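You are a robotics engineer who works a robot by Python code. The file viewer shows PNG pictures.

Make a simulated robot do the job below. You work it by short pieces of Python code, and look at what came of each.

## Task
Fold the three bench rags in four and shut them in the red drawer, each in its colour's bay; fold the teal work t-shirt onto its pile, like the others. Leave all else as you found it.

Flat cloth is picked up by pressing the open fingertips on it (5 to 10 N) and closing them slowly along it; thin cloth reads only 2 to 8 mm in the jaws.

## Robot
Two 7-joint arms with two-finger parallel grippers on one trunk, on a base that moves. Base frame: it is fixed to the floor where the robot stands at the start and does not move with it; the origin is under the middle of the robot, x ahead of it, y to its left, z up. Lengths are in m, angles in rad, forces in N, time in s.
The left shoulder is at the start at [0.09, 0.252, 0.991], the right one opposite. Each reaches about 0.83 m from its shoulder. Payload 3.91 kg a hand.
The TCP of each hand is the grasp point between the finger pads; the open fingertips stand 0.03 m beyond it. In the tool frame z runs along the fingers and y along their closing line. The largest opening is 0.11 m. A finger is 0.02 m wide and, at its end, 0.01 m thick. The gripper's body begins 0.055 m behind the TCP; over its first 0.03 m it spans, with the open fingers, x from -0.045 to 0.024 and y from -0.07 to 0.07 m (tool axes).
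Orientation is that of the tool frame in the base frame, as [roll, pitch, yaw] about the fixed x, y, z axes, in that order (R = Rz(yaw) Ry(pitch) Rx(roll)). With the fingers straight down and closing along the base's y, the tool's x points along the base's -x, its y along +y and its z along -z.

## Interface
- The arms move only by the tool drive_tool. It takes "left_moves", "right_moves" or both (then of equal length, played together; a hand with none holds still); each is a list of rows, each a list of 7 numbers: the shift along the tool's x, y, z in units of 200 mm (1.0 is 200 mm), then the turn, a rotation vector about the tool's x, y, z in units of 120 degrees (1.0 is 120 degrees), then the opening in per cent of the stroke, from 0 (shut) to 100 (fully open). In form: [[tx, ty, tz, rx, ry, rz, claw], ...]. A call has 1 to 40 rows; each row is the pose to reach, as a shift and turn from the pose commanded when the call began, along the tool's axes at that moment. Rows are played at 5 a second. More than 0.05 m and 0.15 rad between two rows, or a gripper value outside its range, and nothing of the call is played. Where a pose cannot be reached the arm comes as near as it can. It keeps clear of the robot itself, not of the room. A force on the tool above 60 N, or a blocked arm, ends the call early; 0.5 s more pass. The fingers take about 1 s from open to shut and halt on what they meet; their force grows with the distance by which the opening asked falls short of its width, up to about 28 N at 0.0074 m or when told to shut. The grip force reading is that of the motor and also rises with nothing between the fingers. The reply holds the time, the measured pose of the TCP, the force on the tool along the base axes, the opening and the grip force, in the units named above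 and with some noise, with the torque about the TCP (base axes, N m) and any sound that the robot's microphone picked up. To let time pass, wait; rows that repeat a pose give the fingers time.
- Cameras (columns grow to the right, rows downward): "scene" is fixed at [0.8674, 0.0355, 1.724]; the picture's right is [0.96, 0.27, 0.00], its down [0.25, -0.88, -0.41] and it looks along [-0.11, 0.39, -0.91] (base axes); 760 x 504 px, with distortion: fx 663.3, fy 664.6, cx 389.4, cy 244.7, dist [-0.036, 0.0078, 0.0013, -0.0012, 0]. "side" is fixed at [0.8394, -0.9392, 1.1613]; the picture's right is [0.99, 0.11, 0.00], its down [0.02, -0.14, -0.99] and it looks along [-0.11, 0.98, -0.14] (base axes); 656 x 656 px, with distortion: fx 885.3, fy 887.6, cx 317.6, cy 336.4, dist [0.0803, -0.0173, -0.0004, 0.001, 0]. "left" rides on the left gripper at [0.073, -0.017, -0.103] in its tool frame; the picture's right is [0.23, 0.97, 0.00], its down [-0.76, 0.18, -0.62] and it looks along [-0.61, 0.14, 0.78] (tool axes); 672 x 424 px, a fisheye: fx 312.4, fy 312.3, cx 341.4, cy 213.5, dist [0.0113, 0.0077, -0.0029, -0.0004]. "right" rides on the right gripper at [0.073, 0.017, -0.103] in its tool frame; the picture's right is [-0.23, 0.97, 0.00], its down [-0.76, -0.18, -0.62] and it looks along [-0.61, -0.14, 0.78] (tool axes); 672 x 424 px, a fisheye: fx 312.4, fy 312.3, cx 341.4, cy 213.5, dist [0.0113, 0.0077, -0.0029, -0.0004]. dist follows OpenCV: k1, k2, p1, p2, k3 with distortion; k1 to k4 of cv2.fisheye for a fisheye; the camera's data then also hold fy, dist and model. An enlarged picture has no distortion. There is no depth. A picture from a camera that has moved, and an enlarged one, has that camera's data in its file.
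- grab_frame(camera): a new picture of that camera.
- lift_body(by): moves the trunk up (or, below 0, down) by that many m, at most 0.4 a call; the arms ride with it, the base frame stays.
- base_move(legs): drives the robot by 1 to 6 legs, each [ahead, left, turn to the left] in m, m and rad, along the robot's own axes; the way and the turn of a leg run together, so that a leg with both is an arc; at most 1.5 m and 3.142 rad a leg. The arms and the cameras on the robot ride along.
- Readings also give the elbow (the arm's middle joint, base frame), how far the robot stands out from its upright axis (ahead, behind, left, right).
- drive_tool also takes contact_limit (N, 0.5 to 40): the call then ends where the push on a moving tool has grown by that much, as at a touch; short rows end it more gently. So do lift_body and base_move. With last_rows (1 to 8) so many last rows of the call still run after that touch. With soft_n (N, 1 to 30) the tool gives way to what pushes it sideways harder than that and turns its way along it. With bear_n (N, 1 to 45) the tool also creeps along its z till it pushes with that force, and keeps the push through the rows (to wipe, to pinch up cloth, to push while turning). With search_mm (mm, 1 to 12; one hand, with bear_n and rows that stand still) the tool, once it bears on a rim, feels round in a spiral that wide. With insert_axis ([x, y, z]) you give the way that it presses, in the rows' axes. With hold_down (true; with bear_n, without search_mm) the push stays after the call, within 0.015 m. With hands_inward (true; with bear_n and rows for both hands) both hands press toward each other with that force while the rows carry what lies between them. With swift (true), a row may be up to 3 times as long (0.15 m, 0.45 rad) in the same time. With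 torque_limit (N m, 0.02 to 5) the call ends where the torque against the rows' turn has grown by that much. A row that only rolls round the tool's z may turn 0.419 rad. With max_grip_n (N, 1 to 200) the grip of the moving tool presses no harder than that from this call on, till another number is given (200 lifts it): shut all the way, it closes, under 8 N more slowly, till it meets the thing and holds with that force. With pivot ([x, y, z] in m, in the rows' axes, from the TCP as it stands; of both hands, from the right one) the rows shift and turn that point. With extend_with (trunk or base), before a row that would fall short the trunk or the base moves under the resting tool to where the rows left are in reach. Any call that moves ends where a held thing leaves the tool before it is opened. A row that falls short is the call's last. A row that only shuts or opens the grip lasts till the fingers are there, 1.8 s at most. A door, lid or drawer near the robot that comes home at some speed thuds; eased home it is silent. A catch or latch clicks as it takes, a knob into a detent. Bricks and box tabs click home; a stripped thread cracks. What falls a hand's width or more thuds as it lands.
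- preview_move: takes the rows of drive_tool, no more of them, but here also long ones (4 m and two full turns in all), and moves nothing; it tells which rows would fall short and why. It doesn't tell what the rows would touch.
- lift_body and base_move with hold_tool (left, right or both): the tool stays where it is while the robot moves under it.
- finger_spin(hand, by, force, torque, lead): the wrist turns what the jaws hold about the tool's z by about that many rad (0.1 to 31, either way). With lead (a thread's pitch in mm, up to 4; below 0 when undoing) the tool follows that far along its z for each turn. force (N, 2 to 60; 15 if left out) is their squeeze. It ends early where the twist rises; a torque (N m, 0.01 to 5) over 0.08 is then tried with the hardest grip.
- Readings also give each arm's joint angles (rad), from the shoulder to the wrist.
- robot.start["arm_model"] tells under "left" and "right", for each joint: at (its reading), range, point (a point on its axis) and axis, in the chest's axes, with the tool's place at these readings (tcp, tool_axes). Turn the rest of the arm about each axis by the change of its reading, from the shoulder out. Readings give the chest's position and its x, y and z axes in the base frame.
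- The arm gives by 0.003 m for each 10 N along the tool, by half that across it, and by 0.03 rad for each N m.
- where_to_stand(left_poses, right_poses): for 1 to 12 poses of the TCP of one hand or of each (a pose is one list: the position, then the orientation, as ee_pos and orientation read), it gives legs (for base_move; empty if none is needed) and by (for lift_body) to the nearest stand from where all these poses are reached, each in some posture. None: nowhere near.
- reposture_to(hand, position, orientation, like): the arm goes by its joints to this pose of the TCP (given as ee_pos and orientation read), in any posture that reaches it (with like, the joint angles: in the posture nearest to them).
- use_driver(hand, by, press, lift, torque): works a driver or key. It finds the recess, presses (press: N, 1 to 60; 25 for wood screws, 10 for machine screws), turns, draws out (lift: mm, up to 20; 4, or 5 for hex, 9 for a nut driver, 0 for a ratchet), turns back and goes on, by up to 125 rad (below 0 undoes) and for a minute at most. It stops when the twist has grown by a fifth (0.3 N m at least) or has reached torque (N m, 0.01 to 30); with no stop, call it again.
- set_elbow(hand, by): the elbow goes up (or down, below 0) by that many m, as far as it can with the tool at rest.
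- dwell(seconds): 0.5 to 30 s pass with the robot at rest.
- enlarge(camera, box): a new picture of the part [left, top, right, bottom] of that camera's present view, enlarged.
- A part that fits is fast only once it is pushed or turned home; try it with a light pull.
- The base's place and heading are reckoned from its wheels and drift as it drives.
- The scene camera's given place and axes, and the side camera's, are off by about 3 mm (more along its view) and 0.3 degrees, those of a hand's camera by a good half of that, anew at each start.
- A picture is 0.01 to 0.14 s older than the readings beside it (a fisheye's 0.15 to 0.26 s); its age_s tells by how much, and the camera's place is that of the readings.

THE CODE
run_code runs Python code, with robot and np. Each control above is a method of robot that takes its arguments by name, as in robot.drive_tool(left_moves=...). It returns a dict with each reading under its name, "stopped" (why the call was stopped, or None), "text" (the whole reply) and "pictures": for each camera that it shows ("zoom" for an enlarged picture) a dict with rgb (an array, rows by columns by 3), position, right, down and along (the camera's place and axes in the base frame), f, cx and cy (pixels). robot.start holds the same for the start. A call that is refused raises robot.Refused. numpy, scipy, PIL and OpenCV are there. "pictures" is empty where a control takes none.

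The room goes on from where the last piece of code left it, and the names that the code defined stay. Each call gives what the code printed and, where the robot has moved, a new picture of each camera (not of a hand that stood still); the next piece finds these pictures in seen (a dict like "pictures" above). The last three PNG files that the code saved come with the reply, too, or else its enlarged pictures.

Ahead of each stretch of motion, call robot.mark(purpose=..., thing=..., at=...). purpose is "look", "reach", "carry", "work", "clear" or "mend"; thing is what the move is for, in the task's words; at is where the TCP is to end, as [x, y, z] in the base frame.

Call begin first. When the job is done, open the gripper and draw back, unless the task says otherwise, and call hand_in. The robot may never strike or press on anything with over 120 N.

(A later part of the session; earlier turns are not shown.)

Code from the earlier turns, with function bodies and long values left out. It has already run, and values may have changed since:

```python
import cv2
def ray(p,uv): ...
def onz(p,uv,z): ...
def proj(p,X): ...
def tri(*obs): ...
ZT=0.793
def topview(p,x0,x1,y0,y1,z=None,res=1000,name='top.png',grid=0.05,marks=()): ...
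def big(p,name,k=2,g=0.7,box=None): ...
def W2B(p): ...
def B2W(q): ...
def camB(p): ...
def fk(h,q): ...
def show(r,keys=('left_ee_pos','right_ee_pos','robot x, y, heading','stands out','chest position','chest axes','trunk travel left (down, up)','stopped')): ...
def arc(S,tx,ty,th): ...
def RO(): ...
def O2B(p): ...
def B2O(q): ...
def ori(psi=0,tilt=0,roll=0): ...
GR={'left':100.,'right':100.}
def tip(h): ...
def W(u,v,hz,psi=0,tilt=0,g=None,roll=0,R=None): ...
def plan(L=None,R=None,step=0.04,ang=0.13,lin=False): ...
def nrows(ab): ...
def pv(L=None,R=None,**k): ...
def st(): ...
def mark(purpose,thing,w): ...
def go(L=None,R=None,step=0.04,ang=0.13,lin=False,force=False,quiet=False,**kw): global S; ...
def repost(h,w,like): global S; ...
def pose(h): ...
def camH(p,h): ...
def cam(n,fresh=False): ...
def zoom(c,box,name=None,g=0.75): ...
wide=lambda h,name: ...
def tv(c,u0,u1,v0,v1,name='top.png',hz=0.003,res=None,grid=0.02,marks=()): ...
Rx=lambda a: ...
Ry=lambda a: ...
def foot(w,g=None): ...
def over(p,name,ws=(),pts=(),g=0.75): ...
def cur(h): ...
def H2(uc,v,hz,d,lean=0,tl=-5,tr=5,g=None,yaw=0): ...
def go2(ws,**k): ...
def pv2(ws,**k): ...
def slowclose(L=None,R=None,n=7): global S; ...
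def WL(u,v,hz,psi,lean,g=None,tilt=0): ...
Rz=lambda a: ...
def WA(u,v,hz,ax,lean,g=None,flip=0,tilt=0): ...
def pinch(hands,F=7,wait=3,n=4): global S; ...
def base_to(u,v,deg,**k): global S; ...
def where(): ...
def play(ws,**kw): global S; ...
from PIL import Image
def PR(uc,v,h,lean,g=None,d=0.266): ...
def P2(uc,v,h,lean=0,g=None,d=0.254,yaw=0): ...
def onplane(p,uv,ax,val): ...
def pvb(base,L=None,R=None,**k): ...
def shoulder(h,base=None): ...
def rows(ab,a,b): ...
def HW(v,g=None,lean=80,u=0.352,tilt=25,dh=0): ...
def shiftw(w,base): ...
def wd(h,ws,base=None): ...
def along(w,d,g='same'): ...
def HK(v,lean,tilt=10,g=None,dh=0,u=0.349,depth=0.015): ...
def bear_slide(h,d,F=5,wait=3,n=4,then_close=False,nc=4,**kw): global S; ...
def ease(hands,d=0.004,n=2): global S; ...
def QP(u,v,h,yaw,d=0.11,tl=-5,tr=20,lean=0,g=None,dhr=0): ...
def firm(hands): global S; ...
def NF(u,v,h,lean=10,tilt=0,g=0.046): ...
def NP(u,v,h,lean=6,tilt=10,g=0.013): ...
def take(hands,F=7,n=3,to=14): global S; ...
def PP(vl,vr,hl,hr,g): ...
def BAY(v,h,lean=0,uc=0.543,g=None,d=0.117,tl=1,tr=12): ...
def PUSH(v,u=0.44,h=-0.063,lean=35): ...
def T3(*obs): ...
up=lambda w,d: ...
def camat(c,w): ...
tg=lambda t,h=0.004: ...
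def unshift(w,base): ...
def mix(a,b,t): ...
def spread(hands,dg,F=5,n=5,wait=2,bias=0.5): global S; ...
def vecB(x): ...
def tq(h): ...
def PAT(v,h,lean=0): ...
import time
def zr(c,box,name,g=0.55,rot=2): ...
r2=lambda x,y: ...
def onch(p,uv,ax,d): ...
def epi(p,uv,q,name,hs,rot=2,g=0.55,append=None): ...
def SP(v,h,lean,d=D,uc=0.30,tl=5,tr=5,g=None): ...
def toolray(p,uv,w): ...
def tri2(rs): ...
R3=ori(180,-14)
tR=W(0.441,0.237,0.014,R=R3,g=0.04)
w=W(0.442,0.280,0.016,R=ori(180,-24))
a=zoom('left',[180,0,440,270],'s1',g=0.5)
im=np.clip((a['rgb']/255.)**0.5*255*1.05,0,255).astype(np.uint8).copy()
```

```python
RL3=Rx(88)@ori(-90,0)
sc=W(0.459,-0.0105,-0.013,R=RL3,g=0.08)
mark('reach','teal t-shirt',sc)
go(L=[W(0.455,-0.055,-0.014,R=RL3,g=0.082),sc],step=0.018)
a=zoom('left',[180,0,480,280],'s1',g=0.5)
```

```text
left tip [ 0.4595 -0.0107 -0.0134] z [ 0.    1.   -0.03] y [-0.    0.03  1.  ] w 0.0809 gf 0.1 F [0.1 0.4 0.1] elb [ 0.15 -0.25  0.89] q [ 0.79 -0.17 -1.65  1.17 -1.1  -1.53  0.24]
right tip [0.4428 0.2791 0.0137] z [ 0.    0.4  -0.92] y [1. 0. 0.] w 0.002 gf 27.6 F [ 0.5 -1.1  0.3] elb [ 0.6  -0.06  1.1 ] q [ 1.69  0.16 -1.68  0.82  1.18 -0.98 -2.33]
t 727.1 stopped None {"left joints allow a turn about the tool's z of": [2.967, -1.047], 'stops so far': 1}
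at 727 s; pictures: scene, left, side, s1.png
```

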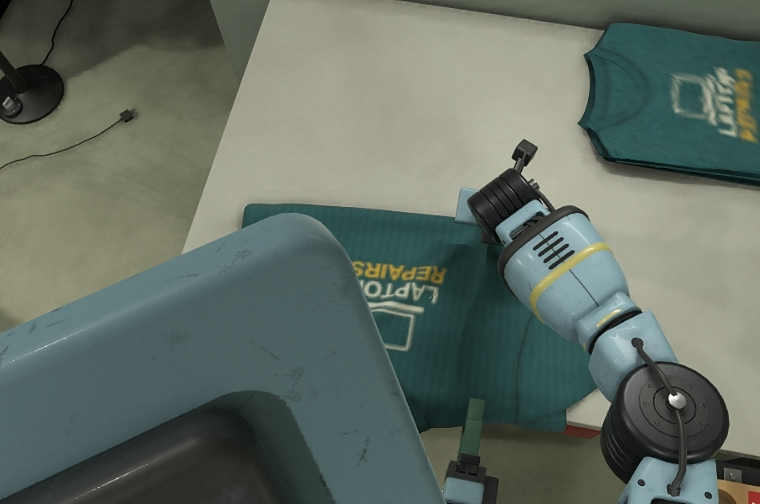

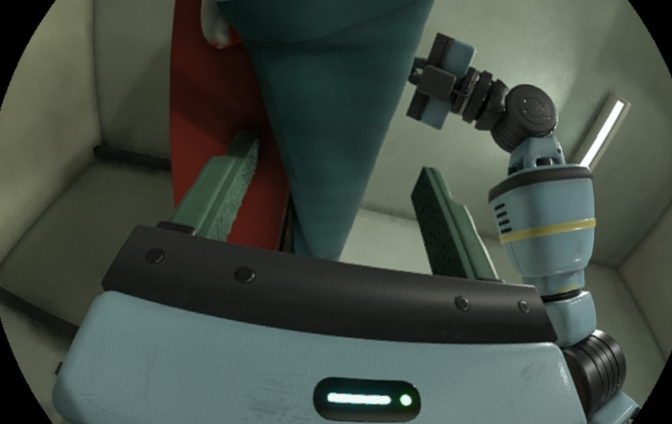

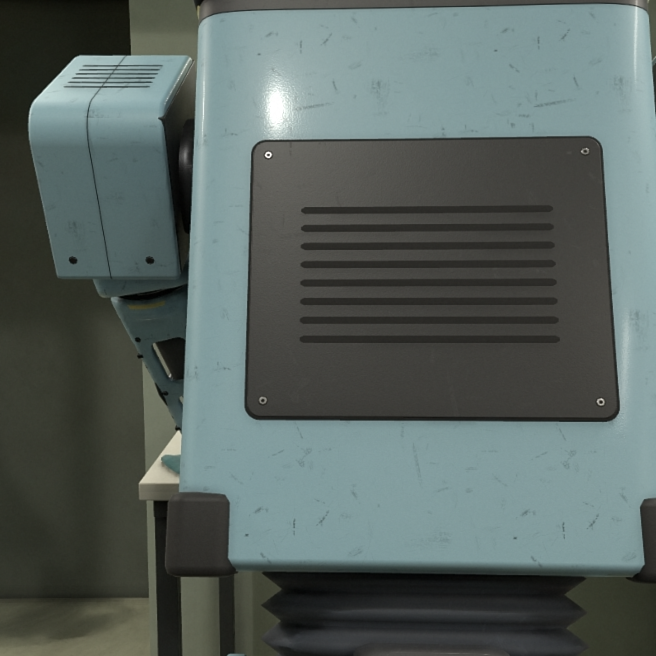

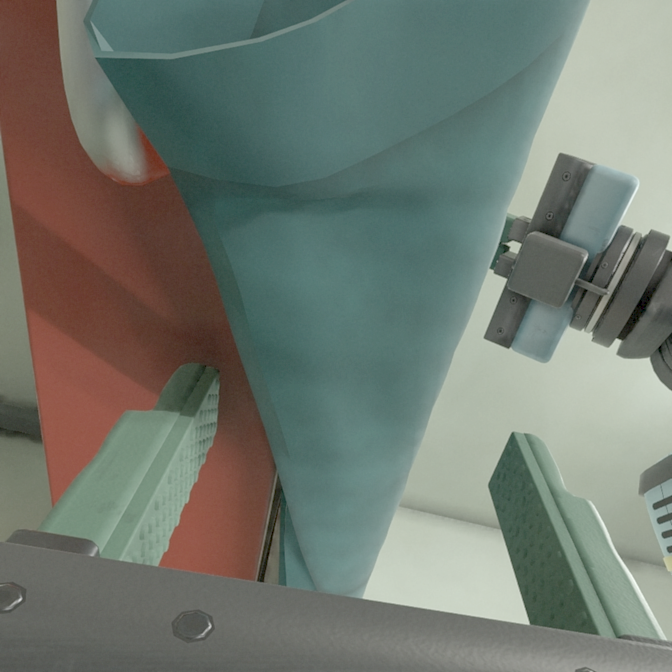

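```python
ws=[W(0.459,v,c,R=RL3,g=g) for v,c,g in [(-0.0105,-0.006,0.06),(-0.011,0.0,0.04),(-0.0115,0.0045,0.025),(-0.012,0.006,0.016)]]
mark('reach','teal t-shirt',ws[-1])
go(L=ws,step=0.005,lin=True,quiet=True)
a=zoom('left',[220,40,460,280],'s1',g=0.5)
st()
```

```text
left tip [ 0.4593 -0.0121  0.0066] z [-0.    1.   -0.04] y [0.   0.04 1.  ] w 0.0157 gf 0.5 F [0.4 0.3 0. ] elb [ 0.15 -0.24  0.89] q [ 0.82 -0.15 -1.65  1.26 -1.07 -1.57  0.18]
right tip [0.4427 0.2791 0.0136] z [ 0.    0.4  -0.92] y [1. 0. 0.] w 0.002 gf 28.3 F [ 0.2 -1.   0.3] elb [ 0.6  -0.06  1.1 ] q [ 1.69  0.16 -1.68  0.82  1.18 -0.98 -2.34]
t 728.6 stopped None {"left joints allow a turn about the tool's z of": [3.316, -1.92], 'stops so far': 1}
at 729 s; pictures: scene, left, side, s1.png
```

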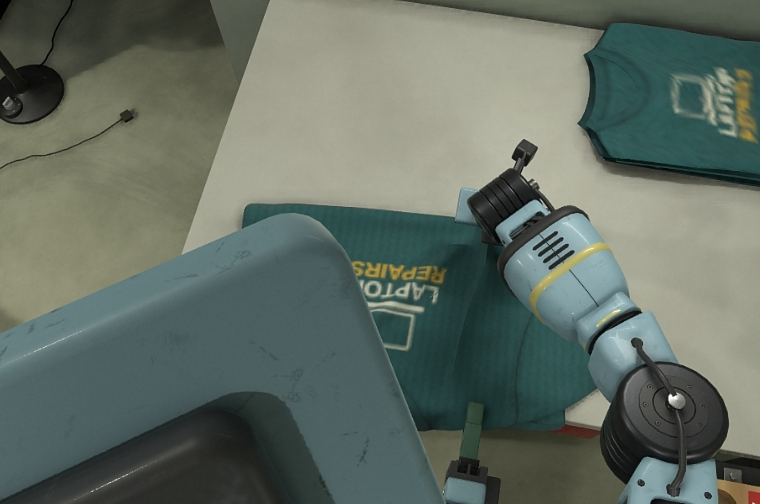

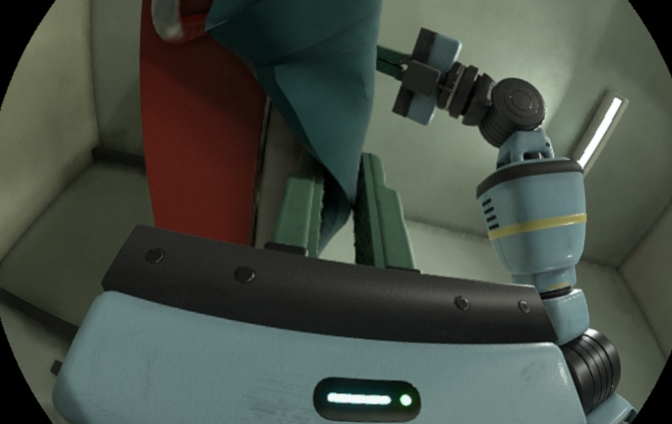

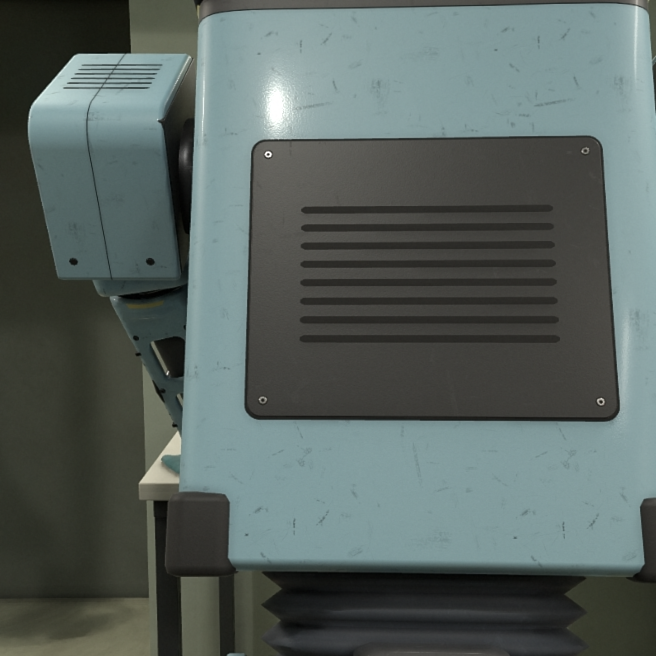

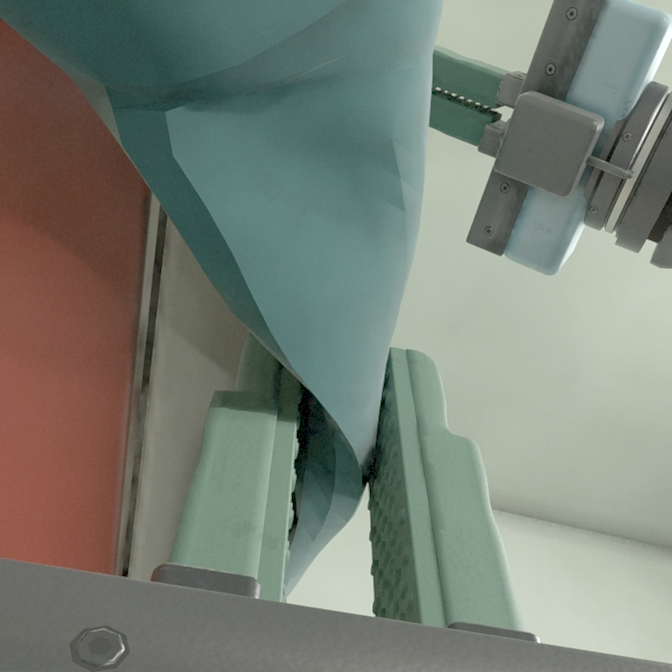

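```python
S=robot.drive_tool(left_moves=[[0,0,0,0,0,0,0]]*2);GR['left']=0.
st()
a=zoom('left',[220,40,460,280],'s1',g=0.5)
```

```text
left tip [ 0.4591 -0.0123  0.0063] z [-0.    1.   -0.04] y [0.   0.04 1.  ] w 0.0052 gf 28.3 F [0.3 0.6 0. ] elb [ 0.15 -0.24  0.89] q [ 0.82 -0.15 -1.66  1.25 -1.07 -1.57  0.18]
right tip [0.4427 0.2791 0.0136] z [ 0.    0.4  -0.92] y [1. 0. 0.] w 0.002 gf 28.2 F [ 0.3 -0.9  0.4] elb [ 0.6  -0.06  1.1 ] q [ 1.69  0.16 -1.68  0.82  1.18 -0.98 -2.34]
t 730.2 stopped None {'left_mean force': [0.21, 0.57, -0.03], 'right_mean force': [0.36, -0.91, 0.35], "left joints allow a turn about the tool's z of": [3.316, -1.92], 'stops so far': 1}
at 730 s; pictures: scene, left, side, s1.png
```

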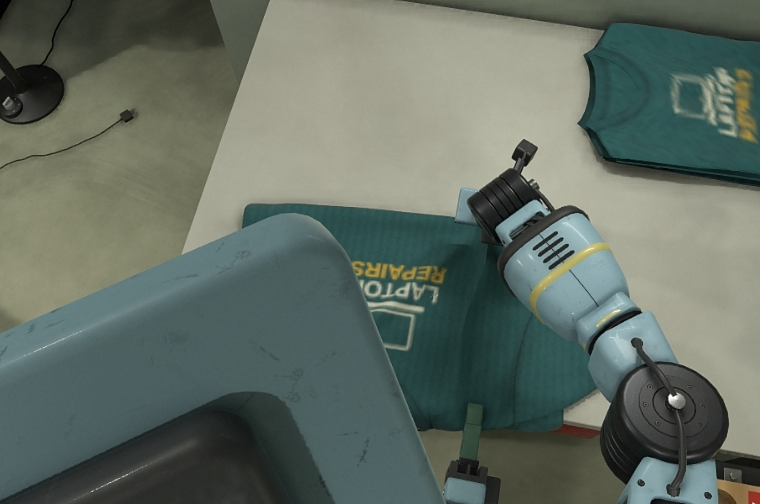

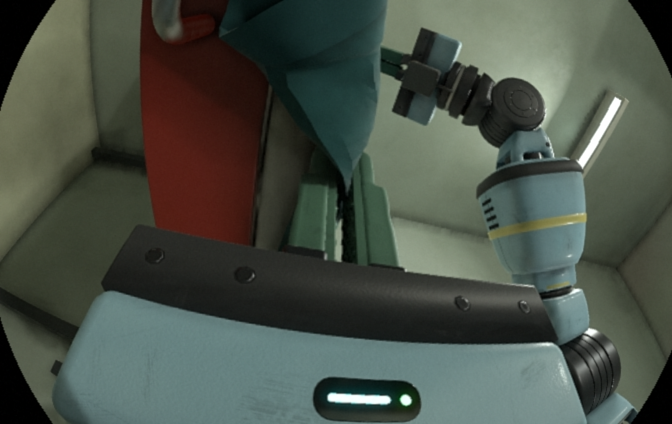

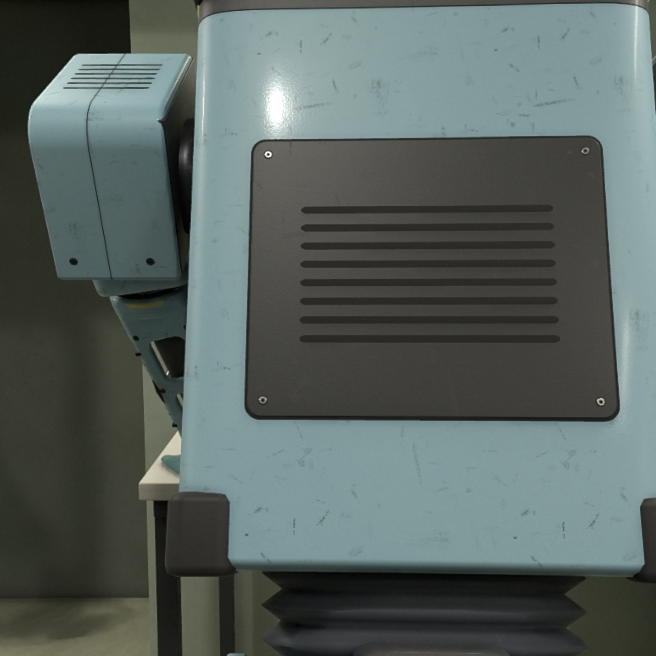

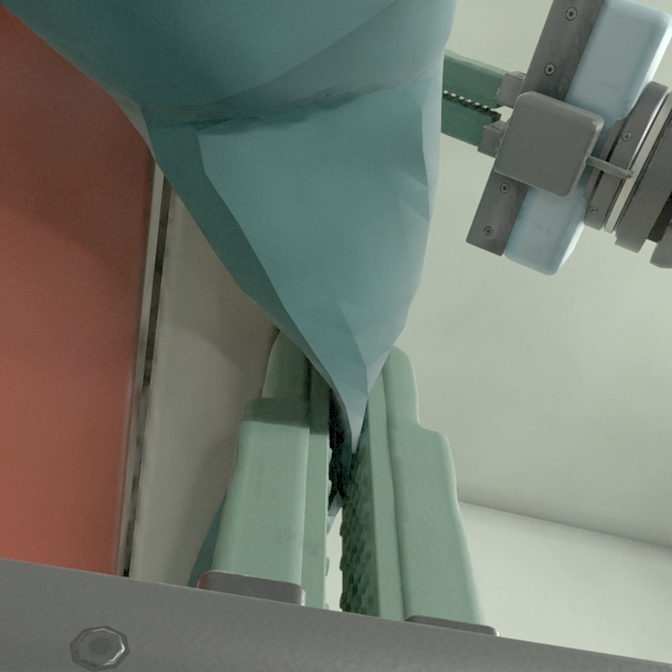

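```python
def LP(mu,mv,h,Y=0,beta=0,p=2,lean=0,tilt=24,d=0.29,g=None,dhr=0.005):
    Yr=Rz(Y);e=Yr[:,0]*d/2
    return (W(mu-e[0],mv-e[1],h,R=Yr@Rz(-90+beta)@Rx(90-p)@ori(-90,0),g=g),W(mu+e[0],mv+e[1],h+dhr,R=Yr@Rx(lean)@ori(90,-tilt),g=g))
c=LP(0.451,0.1335,0.0065,93.2,-3);print(c[0][0],cur('left')[0],c[1][0],cur('right')[0],np.round(c[0][1]-cur('left')[1],2).max(),np.round(c[1][1]-cur('right')[1],2).max())
q=tv('scene',0.52,0.96,0.38,0.74,'s1.png',hz=0.04,grid=0.02)
BF=(0.48,-0.16,-8)
hi=LP(0.779,0.39,0.61,0,20,10,38,22)
lay=[hi,LP(0.779,0.54,0.43,0,35,8,55,20),LP(0.779,0.62,0.39,0,50,6,70,18),LP(0.779,0.672,0.35,0,62,5,82,15),LP(0.779,0.672,0.315,0,62,8,80,15),LP(0.779,0.55,0.215,0,35,14,55,20),LP(0.779,0.42,0.075,0,0,20,35,25)]
print(wd('left',[x[0] for x in lay],BF),wd('right',[x[1] for x in lay],BF))
lift=[LP(0.44,0.135,0.05,93,-3),LP(0.385,0.14,0.20,88,0,2,15),LP(0.37,0.16,0.36,68,5,4,25),LP(0.44,0.17,0.51,35,12,7,32),(shiftw(hi[0],BF),shiftw(hi[1],BF))]
print(wd('left',[x[0] for x in lift]),wd('right',[x[1] for x in lift]),lift[-1][0][0],lift[-1][1][0])
print(pv2(lift))
print(pv2(lift+[(shiftw(x[0],BF),shiftw(x[1],BF)) for x in lay[1:]]))
```

```text
[ 0.4592 -0.0413  0.8005] [ 0.4592 -0.0423  0.8004] [0.4436 0.2661 0.8319] [0.4427 0.267  0.8341] -0.0 0.05
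[0.508, 0.544, 0.591, 0.631, 0.634, 0.568, 0.588] [0.571, 0.554, 0.589, 0.624, 0.626, 0.544, 0.488]
[0.529, 0.389, 0.268, 0.353, 0.508] [0.604, 0.59, 0.59, 0.575, 0.571] [0.3752 0.1249 1.4082] [0.68   0.1587 1.4299]
(20, 'every row is in reach')
(42, 'every row is in reach')
at 730 s; pictures: scene, side, s1.png
```

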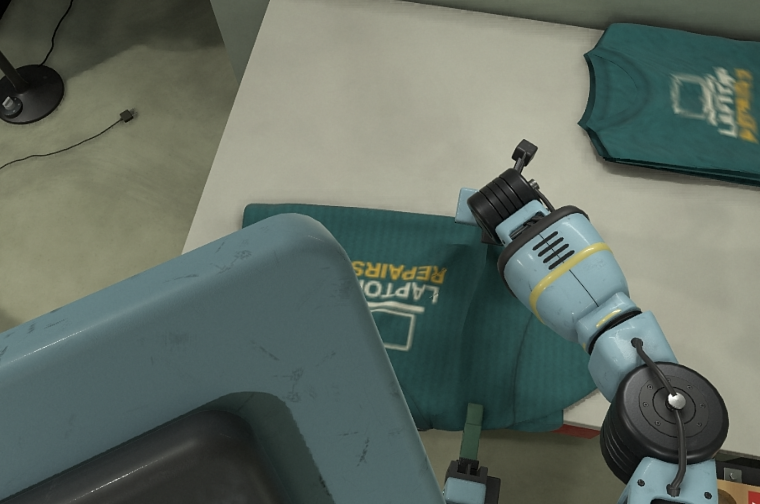

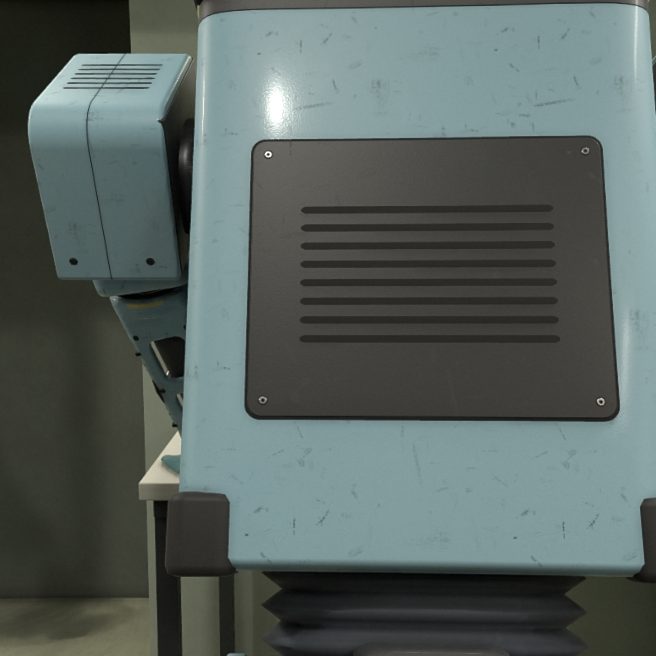

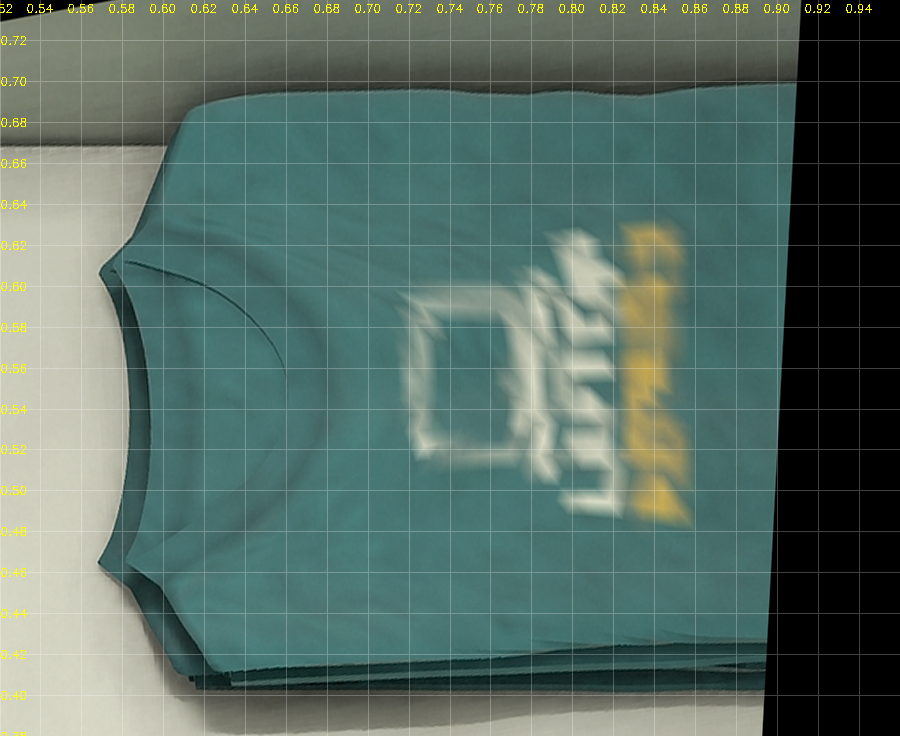

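```python
import functools
LP=functools.partial(LP,d=0.288)
hi=LP(0.778,0.39,0.61,0,20,10,38,22)
lift=[LP(0.44,0.135,0.05,93,-3),LP(0.39,0.145,0.20,87,0,2,15),LP(0.39,0.175,0.36,64,5,4,25),LP(0.45,0.175,0.51,33,12,7,32),(shiftw(hi[0],BF),shiftw(hi[1],BF))]
print(wd('left',[x[0] for x in lift]),wd('right',[x[1] for x in lift]))
mark('work','teal t-shirt',lift[-1][1])
go2(lift,step=0.028,ang=0.1)
time.sleep(2)
a=zoom('scene',[330,0,760,330],'s1',g=0.55)
```

```text
[0.529, 0.39, 0.284, 0.367, 0.508] [0.603, 0.592, 0.594, 0.576, 0.571]
left tip [0.3998 0.1402 0.6087] z [ 0.87  0.46 -0.17] y [0.15 0.08 0.99] w 0.0049 gf 28.3 F [ 3.  -0.5  0.1] elb [ 0.02 -0.05  1.21] q [ 1.94  0.22 -0.69  1.5   1.3  -1.06 -1.45]
right tip [0.6873 0.1753 0.614 ] z [ 0.3   0.62 -0.73] y [ 0.1  -0.78 -0.62] w 0.002 gf 27.7 F [-1.2  0.2 -0.7] elb [ 0.74 -0.16  1.37] q [ 2.61  0.62 -1.43  1.15  1.23 -1.82 -1.21]
t 736.3 stopped None {"left joints allow a turn about the tool's z of": [1.571, -4.712], "right joints allow a turn about the tool's z of": [4.189, -1.745], 'stops so far': 1}
at 738 s; pictures: scene, right, left, side, s1.png
```

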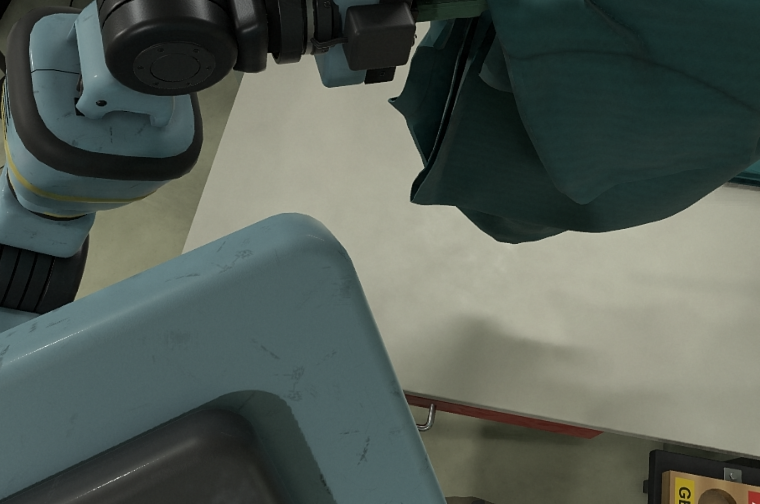

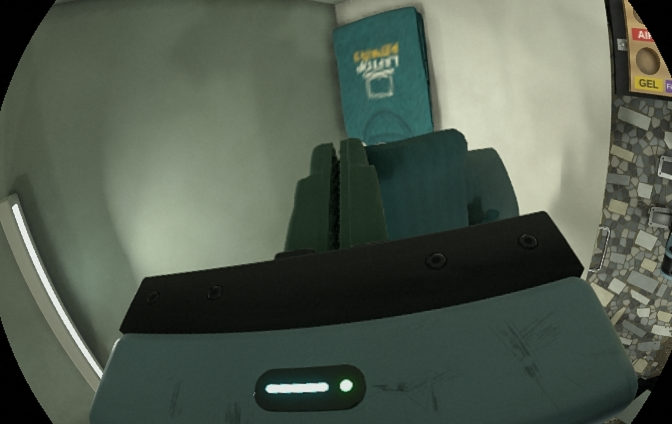

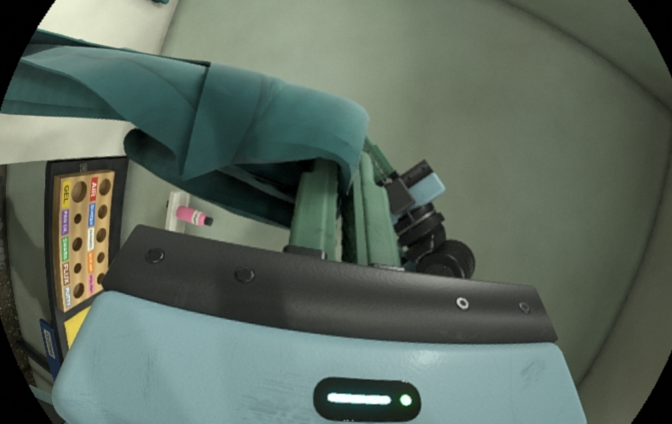

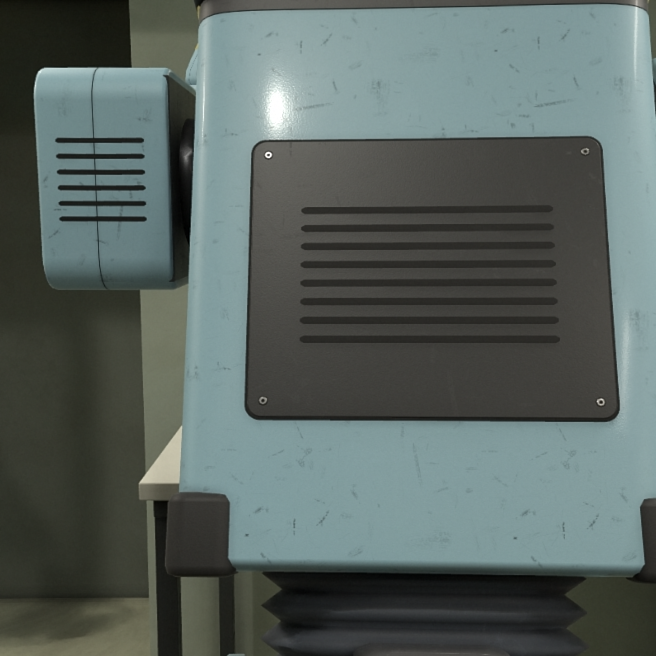

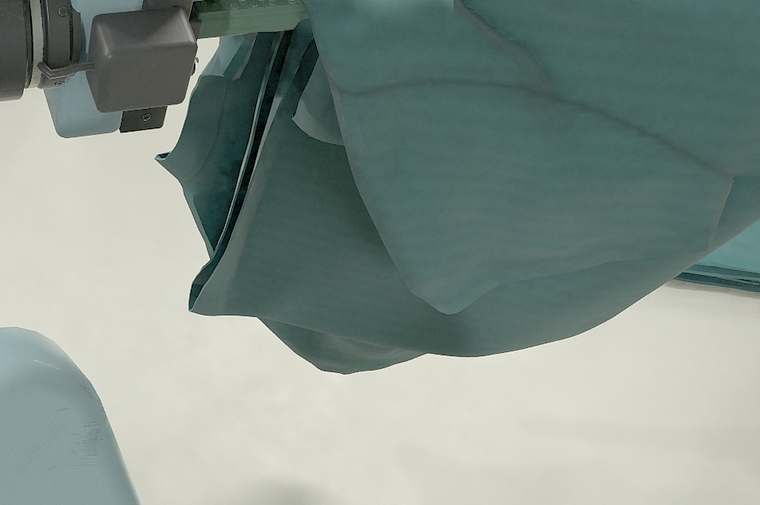

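```python
q=tv('right',0.52,1.06,0.36,0.76,'s1.png',hz=0.04,grid=0.02)
b=zoom('right',[340,90,560,260],'s2',g=0.5)
c=zr('left',[0,0,400,280],'s3',g=0.55,rot=1)
ps=cam('scene',True)
e=tip('right')-tip('left');e[2]=0;e/=np.linalg.norm(e);n=np.array([-e[1],e[0],0]);o=tip('left')+np.array([0.008,0.007,0])
def oncur(p,uv,off=0):
    d=ray(p,uv)[0];P=np.array(p['position']);x=P+d*((o+n*off-P)@n)/(d@n);return np.round([(x-o)@e,o[2]-x[2]],3)
for nm,x in [('hemB',(413,202)),('slB',(512,243)),('slA',(582,203)),('ctip',(390,99)),('botB',(620,232))]:
    print(nm,[oncur(ps,x,k) for k in (-0.03,0,0.03)])
```

```text
hemB [array([-0.061,  0.257]), array([-0.06 ,  0.313]), array([-0.06,  0.37])]
slB [array([0.05 , 0.338]), array([0.062, 0.403]), array([0.073, 0.467])]
slA [array([0.1  , 0.238]), array([0.117, 0.293]), array([0.133, 0.347])]
ctip [array([-0.084,  0.092]), array([-0.086,  0.133]), array([-0.087,  0.173])]
botB [array([0.155, 0.295]), array([0.176, 0.355]), array([0.198, 0.416])]
at 738 s; pictures: s1.png, s2.png, s3.png
```

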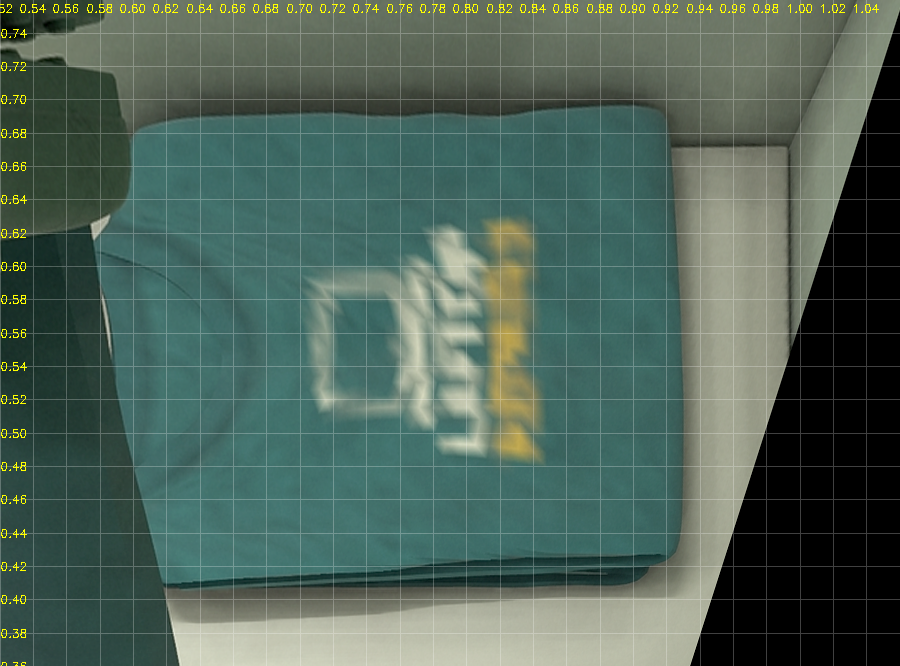

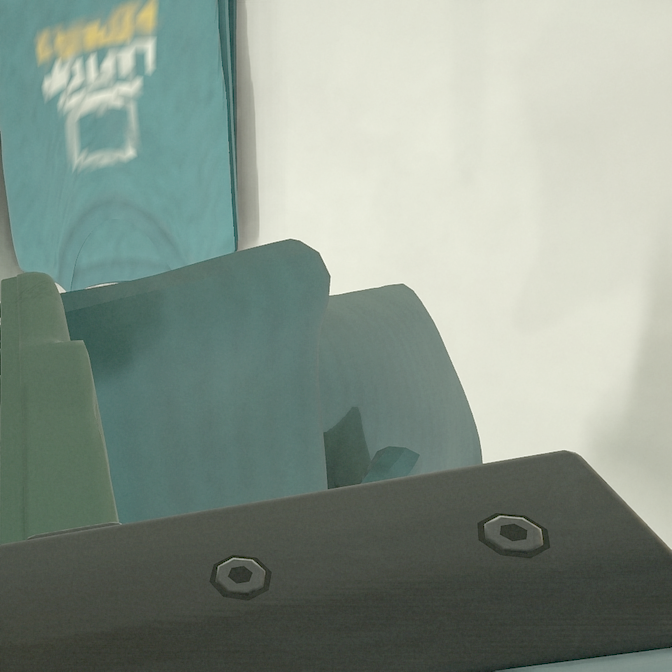

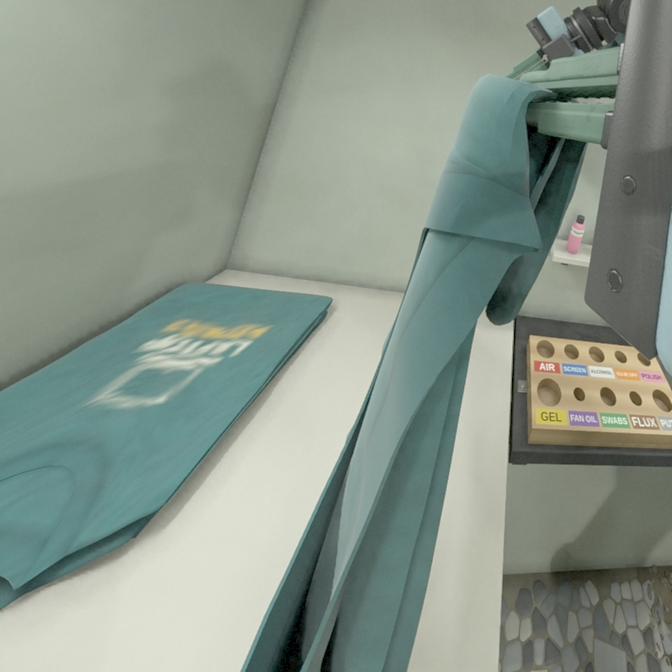

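```python
bk=SP(-0.075,0.002,30)
pl_=camat('left',bk[0]);pr_=camat('right',bk[1])
for nm,xl,xr in [('kneeR',(65,200),(652,122)),('kneeL',(22,90),(605,228)),('toeL',(92,30),(573,135)),('toeR',(103,112),(585,50))]:
    x,e=tri((pl_,xl),(pr_,xr));print(nm,(x-np.array([0.274,-0.434,0])).round(3),e)
print('thighR in left pic',[(onplane(pl_,x,0,0.274+0.1)+np.array([-0.274,0.434,ZT])).round(3).tolist() for x in [(100,235),(62,285),(30,340),(15,380)]])
print('thighL in right pic',[(onplane(pr_,x,0,0.274-0.1)+np.array([-0.274,0.434,ZT])).round(3).tolist() for x in [(578,250),(600,300),(625,345),(650,390)]])
print('shelf end',[onplane(c,(671-y,x),0,u_) for (x,y) in [(553,257)] for u_ in (0.92,0.95)], c['rgb'].shape)
```

```text
kneeR [0.116 0.038 0.372] [0.0041, 0.0041]
kneeL [-0.13   0.046  0.391] [0.0046, 0.0046]
toeL [-0.13   0.1    0.034] [0.0041, 0.0041]
toeR [0.116 0.096 0.002] [0.0064, 0.0064]
thighR in left pic [[0.1, 0.134, 0.503], [0.1, 0.067, 0.588], [0.1, 0.01, 0.67], [0.1, -0.02, 0.725]]
thighL in right pic [[-0.1, 0.126, 0.492], [-0.1, 0.082, 0.588], [-0.1, 0.031, 0.658], [-0.1, -0.024, 0.724]]
shelf end [array([ 0.92  , -0.0409,  0.2111]), array([ 0.95  , -0.0491,  0.1931])] (672, 672, 3)
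at 738 s; pictures: none, as the robot has not moved
```

```python
BF=(0.42,-0.135,-12)
lay=[LP(0.778,0.41,0.60,0,20,10,35,24),LP(0.778,0.54,0.43,0,35,8,45,22),LP(0.778,0.62,0.39,0,48,6,65,21),LP(0.778,0.672,0.35,0,57,5,80,20),LP(0.778,0.672,0.315,0,57,8,78,20),LP(0.778,0.55,0.215,0,33,14,42,24),LP(0.778,0.42,0.075,0,0,20,15,28)]
print(wd('left',[x[0] for x in lay],BF),wd('right',[x[1] for x in lay],BF))
txt=pv2([(shiftw(x[0],BF),shiftw(x[1],BF)) for x in lay]);print(txt)
assert 'every row' in txt[1]
mark('carry','teal t-shirt',lay[0][1])
base_to(*BF);st()
```

```text
[0.51, 0.532, 0.581, 0.622, 0.625, 0.558, 0.573] [0.596, 0.591, 0.605, 0.633, 0.635, 0.578, 0.545]
(22, 'every row is in reach')
base [  0.418  -0.134 -11.923] None None
left tip [0.615  0.4125 0.6085] z [ 0.95  0.27 -0.17] y [0.16 0.05 0.99] w 0.0049 gf 27.9 F [ 2.6 -0.9  0.2] elb [0.2  0.3  1.21] q [ 1.94  0.22 -0.69  1.5   1.3  -1.06 -1.45]
right tip [0.9019 0.3873 0.6137] z [ 0.41  0.54 -0.73] y [-0.06 -0.79 -0.62] w 0.002 gf 27.8 F [-0.6  0.1 -0.7] elb [0.89 0.05 1.37] q [ 2.61  0.62 -1.43  1.14  1.23 -1.81 -1.21]
t 740.1 stopped None {'stops so far': 1}
at 741 s; pictures: scene, right, left, side
```

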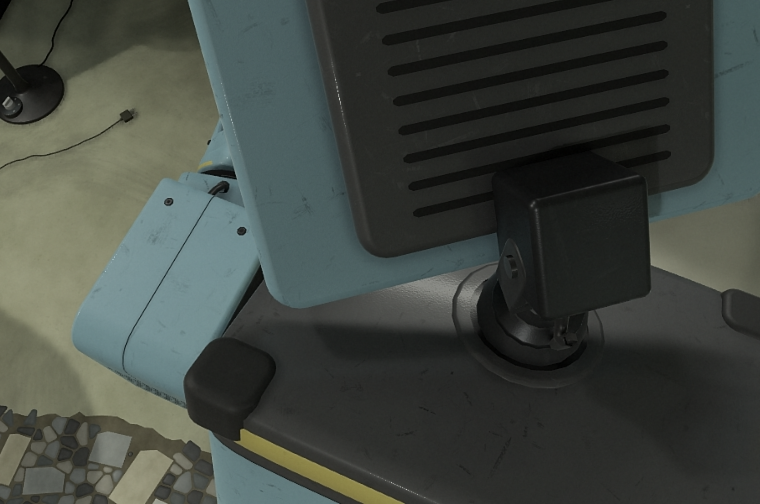

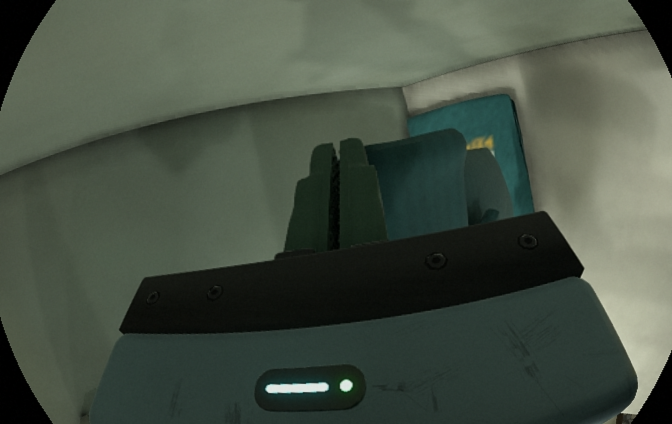

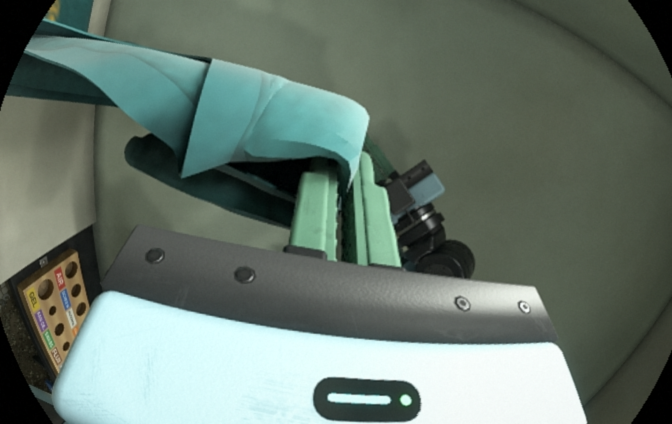

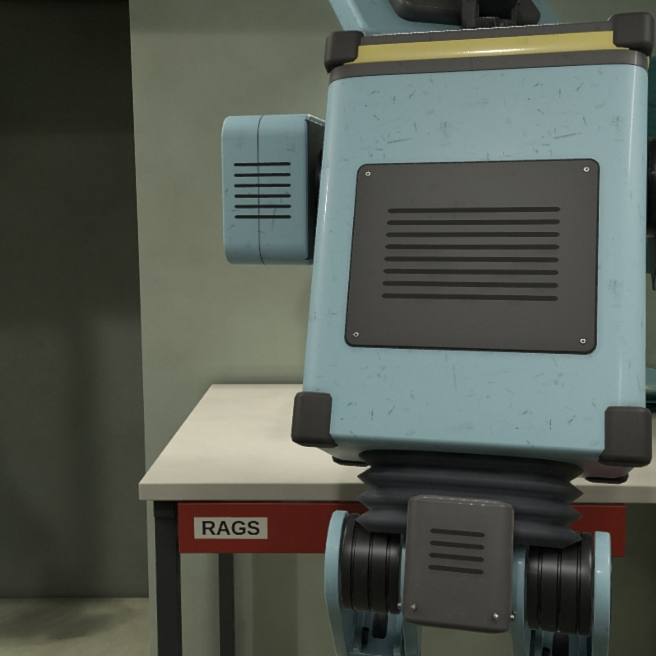

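```python
time.sleep(2)
q=tv('right',0.72,1.06,0.36,0.76,'s1.png',hz=0.04,grid=0.02)
b=zoom('right',[370,50,570,230],'s2',g=0.55)
c=zr('left',[0,0,260,230],'s3',g=0.6,rot=1)
pr=cam('right',True)
print('corner',onz(pr,(403,88),ZT),onz(pr,(500,62),ZT),onz(pr,(408,113),ZT))
pA=camat('right',SP(0.01,0.735,55,d=0.465,tl=10,tr=15)[1]);pB=camat('left',SP(0.01,0.735,55,d=0.465,tl=10,tr=15)[0])
print('lamp',onplane(pA,(165,152),1,0.66),onplane(pA,(68,10),1,0.66),onplane(pB,(513,157),1,0.66),onplane(pB,(440,258),1,0.66))
```

```text
corner [1.0094 0.703  0.793 ] [1.0059 0.4381 0.793 ] [0.9421 0.7081 0.793 ]
lamp [0.277  0.66   0.8721] [0.6968 0.66   0.8693] [0.2968 0.66   0.8554] [0.7443 0.66   0.8641]
at 743 s; pictures: s1.png, s2.png, s3.png
```

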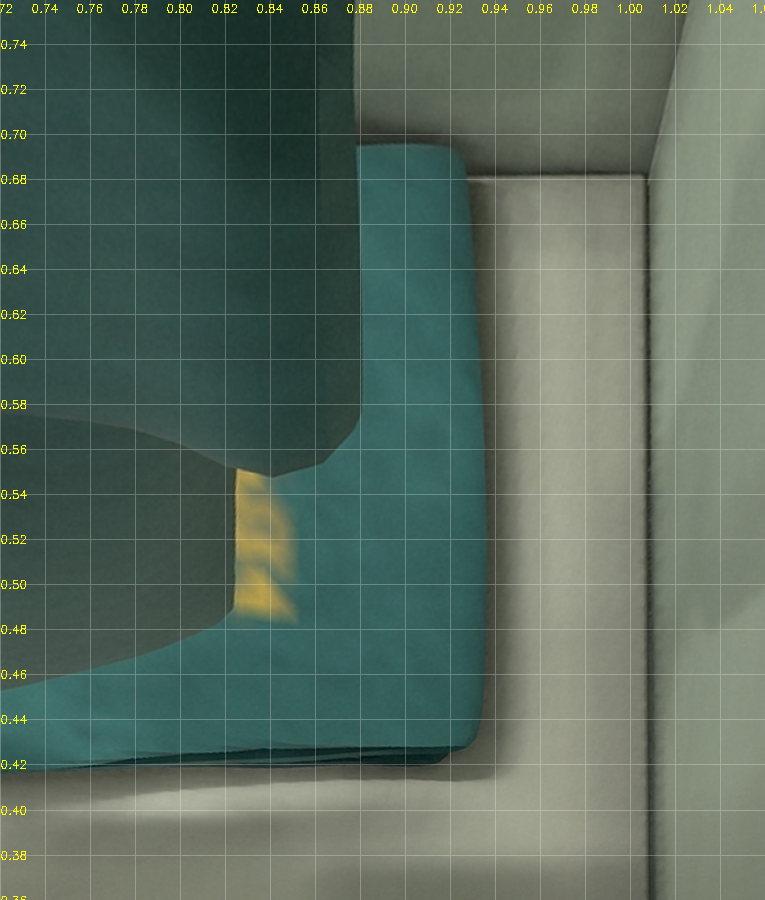

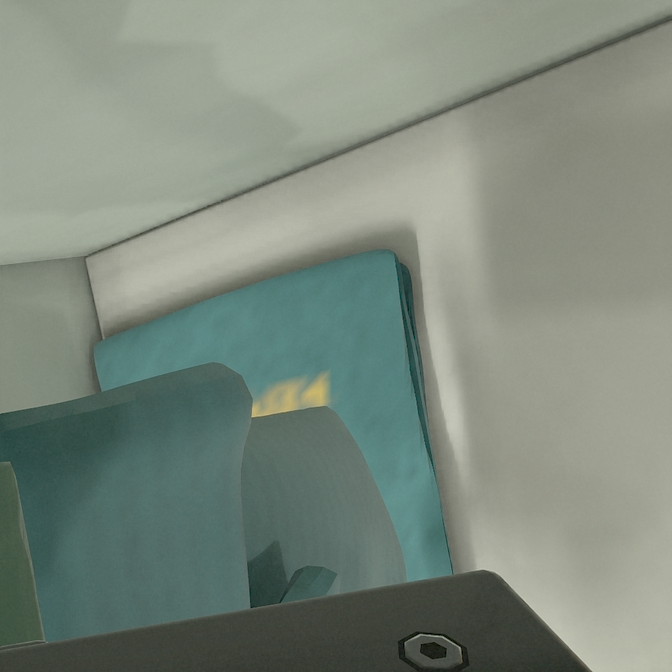

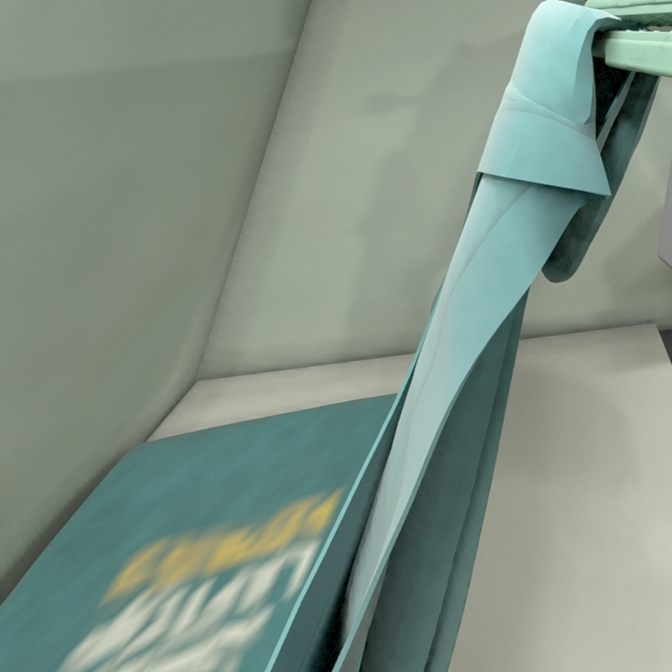

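```python
k=dict(dhr=0.01)
lay=[LP(0.783,0.42,0.545,0,20,10,36,26,**k),LP(0.787,0.535,0.415,0,33,8,42,24,**k),LP(0.787,0.61,0.378,0,46,6,62,22,**k),LP(0.786,0.668,0.342,0,57,5,80,21,**k),LP(0.785,0.674,0.322,0,57,6,80,21,**k)]
print(wd('left',[x[0] for x in lay]),wd('right',[x[1] for x in lay]),pv2(lay))
mark('work','teal t-shirt',lay[-1][1])
go2(lay[:3],step=0.022,ang=0.1)
```

```text
[0.491, 0.528, 0.573, 0.617, 0.623] [0.565, 0.589, 0.598, 0.626, 0.632] (13, 'every row is in reach')
left tip [0.6436 0.6097 0.3786] z [ 0.7   0.71 -0.1 ] y [0.07 0.07 0.99] w 0.0049 gf 27.7 F [ 2.7 -1.   0.4] elb [0.25 0.28 1.09] q [ 1.57  0.06 -0.81  1.16  0.47 -0.58 -1.21]
right tip [0.9298 0.6101 0.3883] z [ 0.37  0.82 -0.43] y [ 0.   -0.47 -0.88] w 0.002 gf 27.8 F [-1.3  0.1 -0.8] elb [0.88 0.13 1.23] q [ 2.07  0.54 -1.51  0.96  0.8  -0.88 -0.89]
t 746.3 stopped None {"left joints allow a turn about the tool's z of": [4.363, -1.571], "right joints allow a turn about the tool's z of": [5.061, -2.269], 'stops so far': 1}
at 747 s; pictures: scene, right, left, side
```

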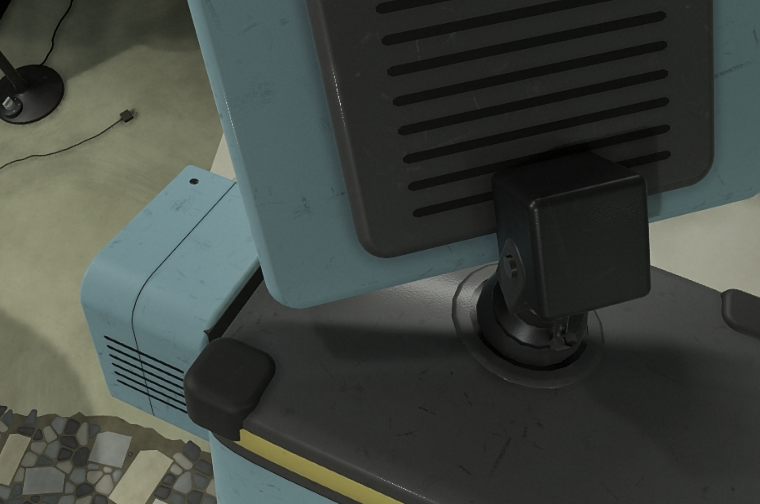

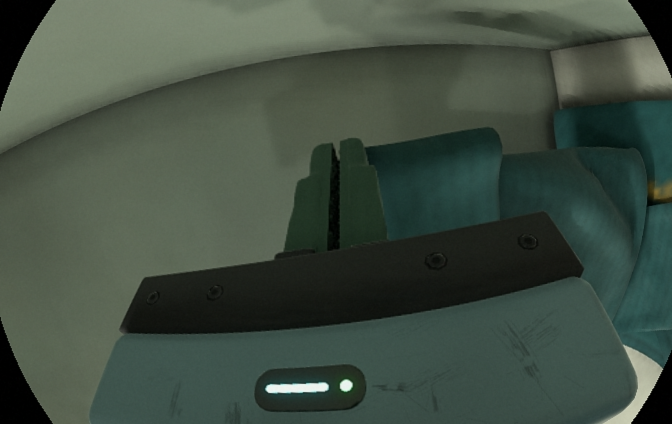

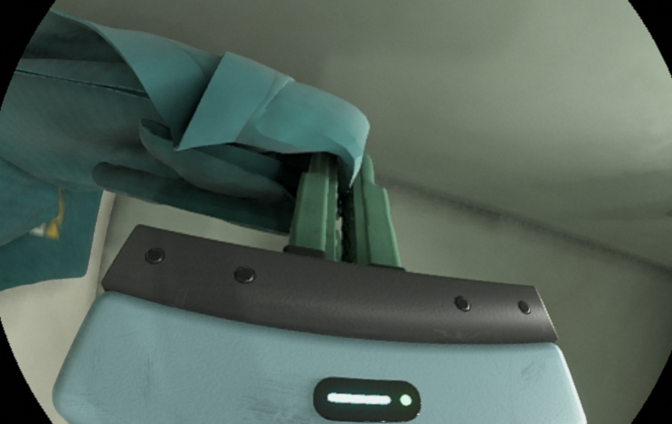

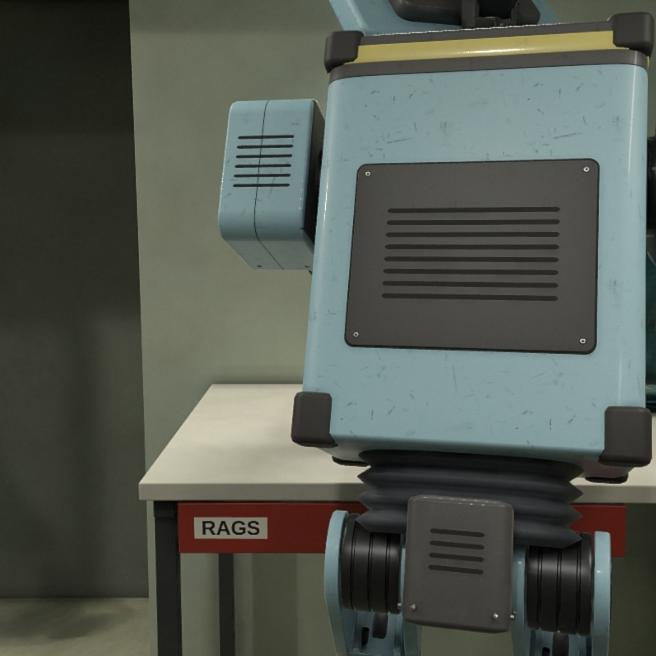

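```python
b=zr('right',[490,90,672,400],'s1',g=0.5,rot=3)
c=zr('left',[0,10,200,330],'s2',g=0.5,rot=1)
q=tv('right',0.56,1.0,0.40,0.72,'s3.png',hz=0.048,grid=0.02)
```

```text
at 748 s; pictures: s1.png, s2.png, s3.png
```

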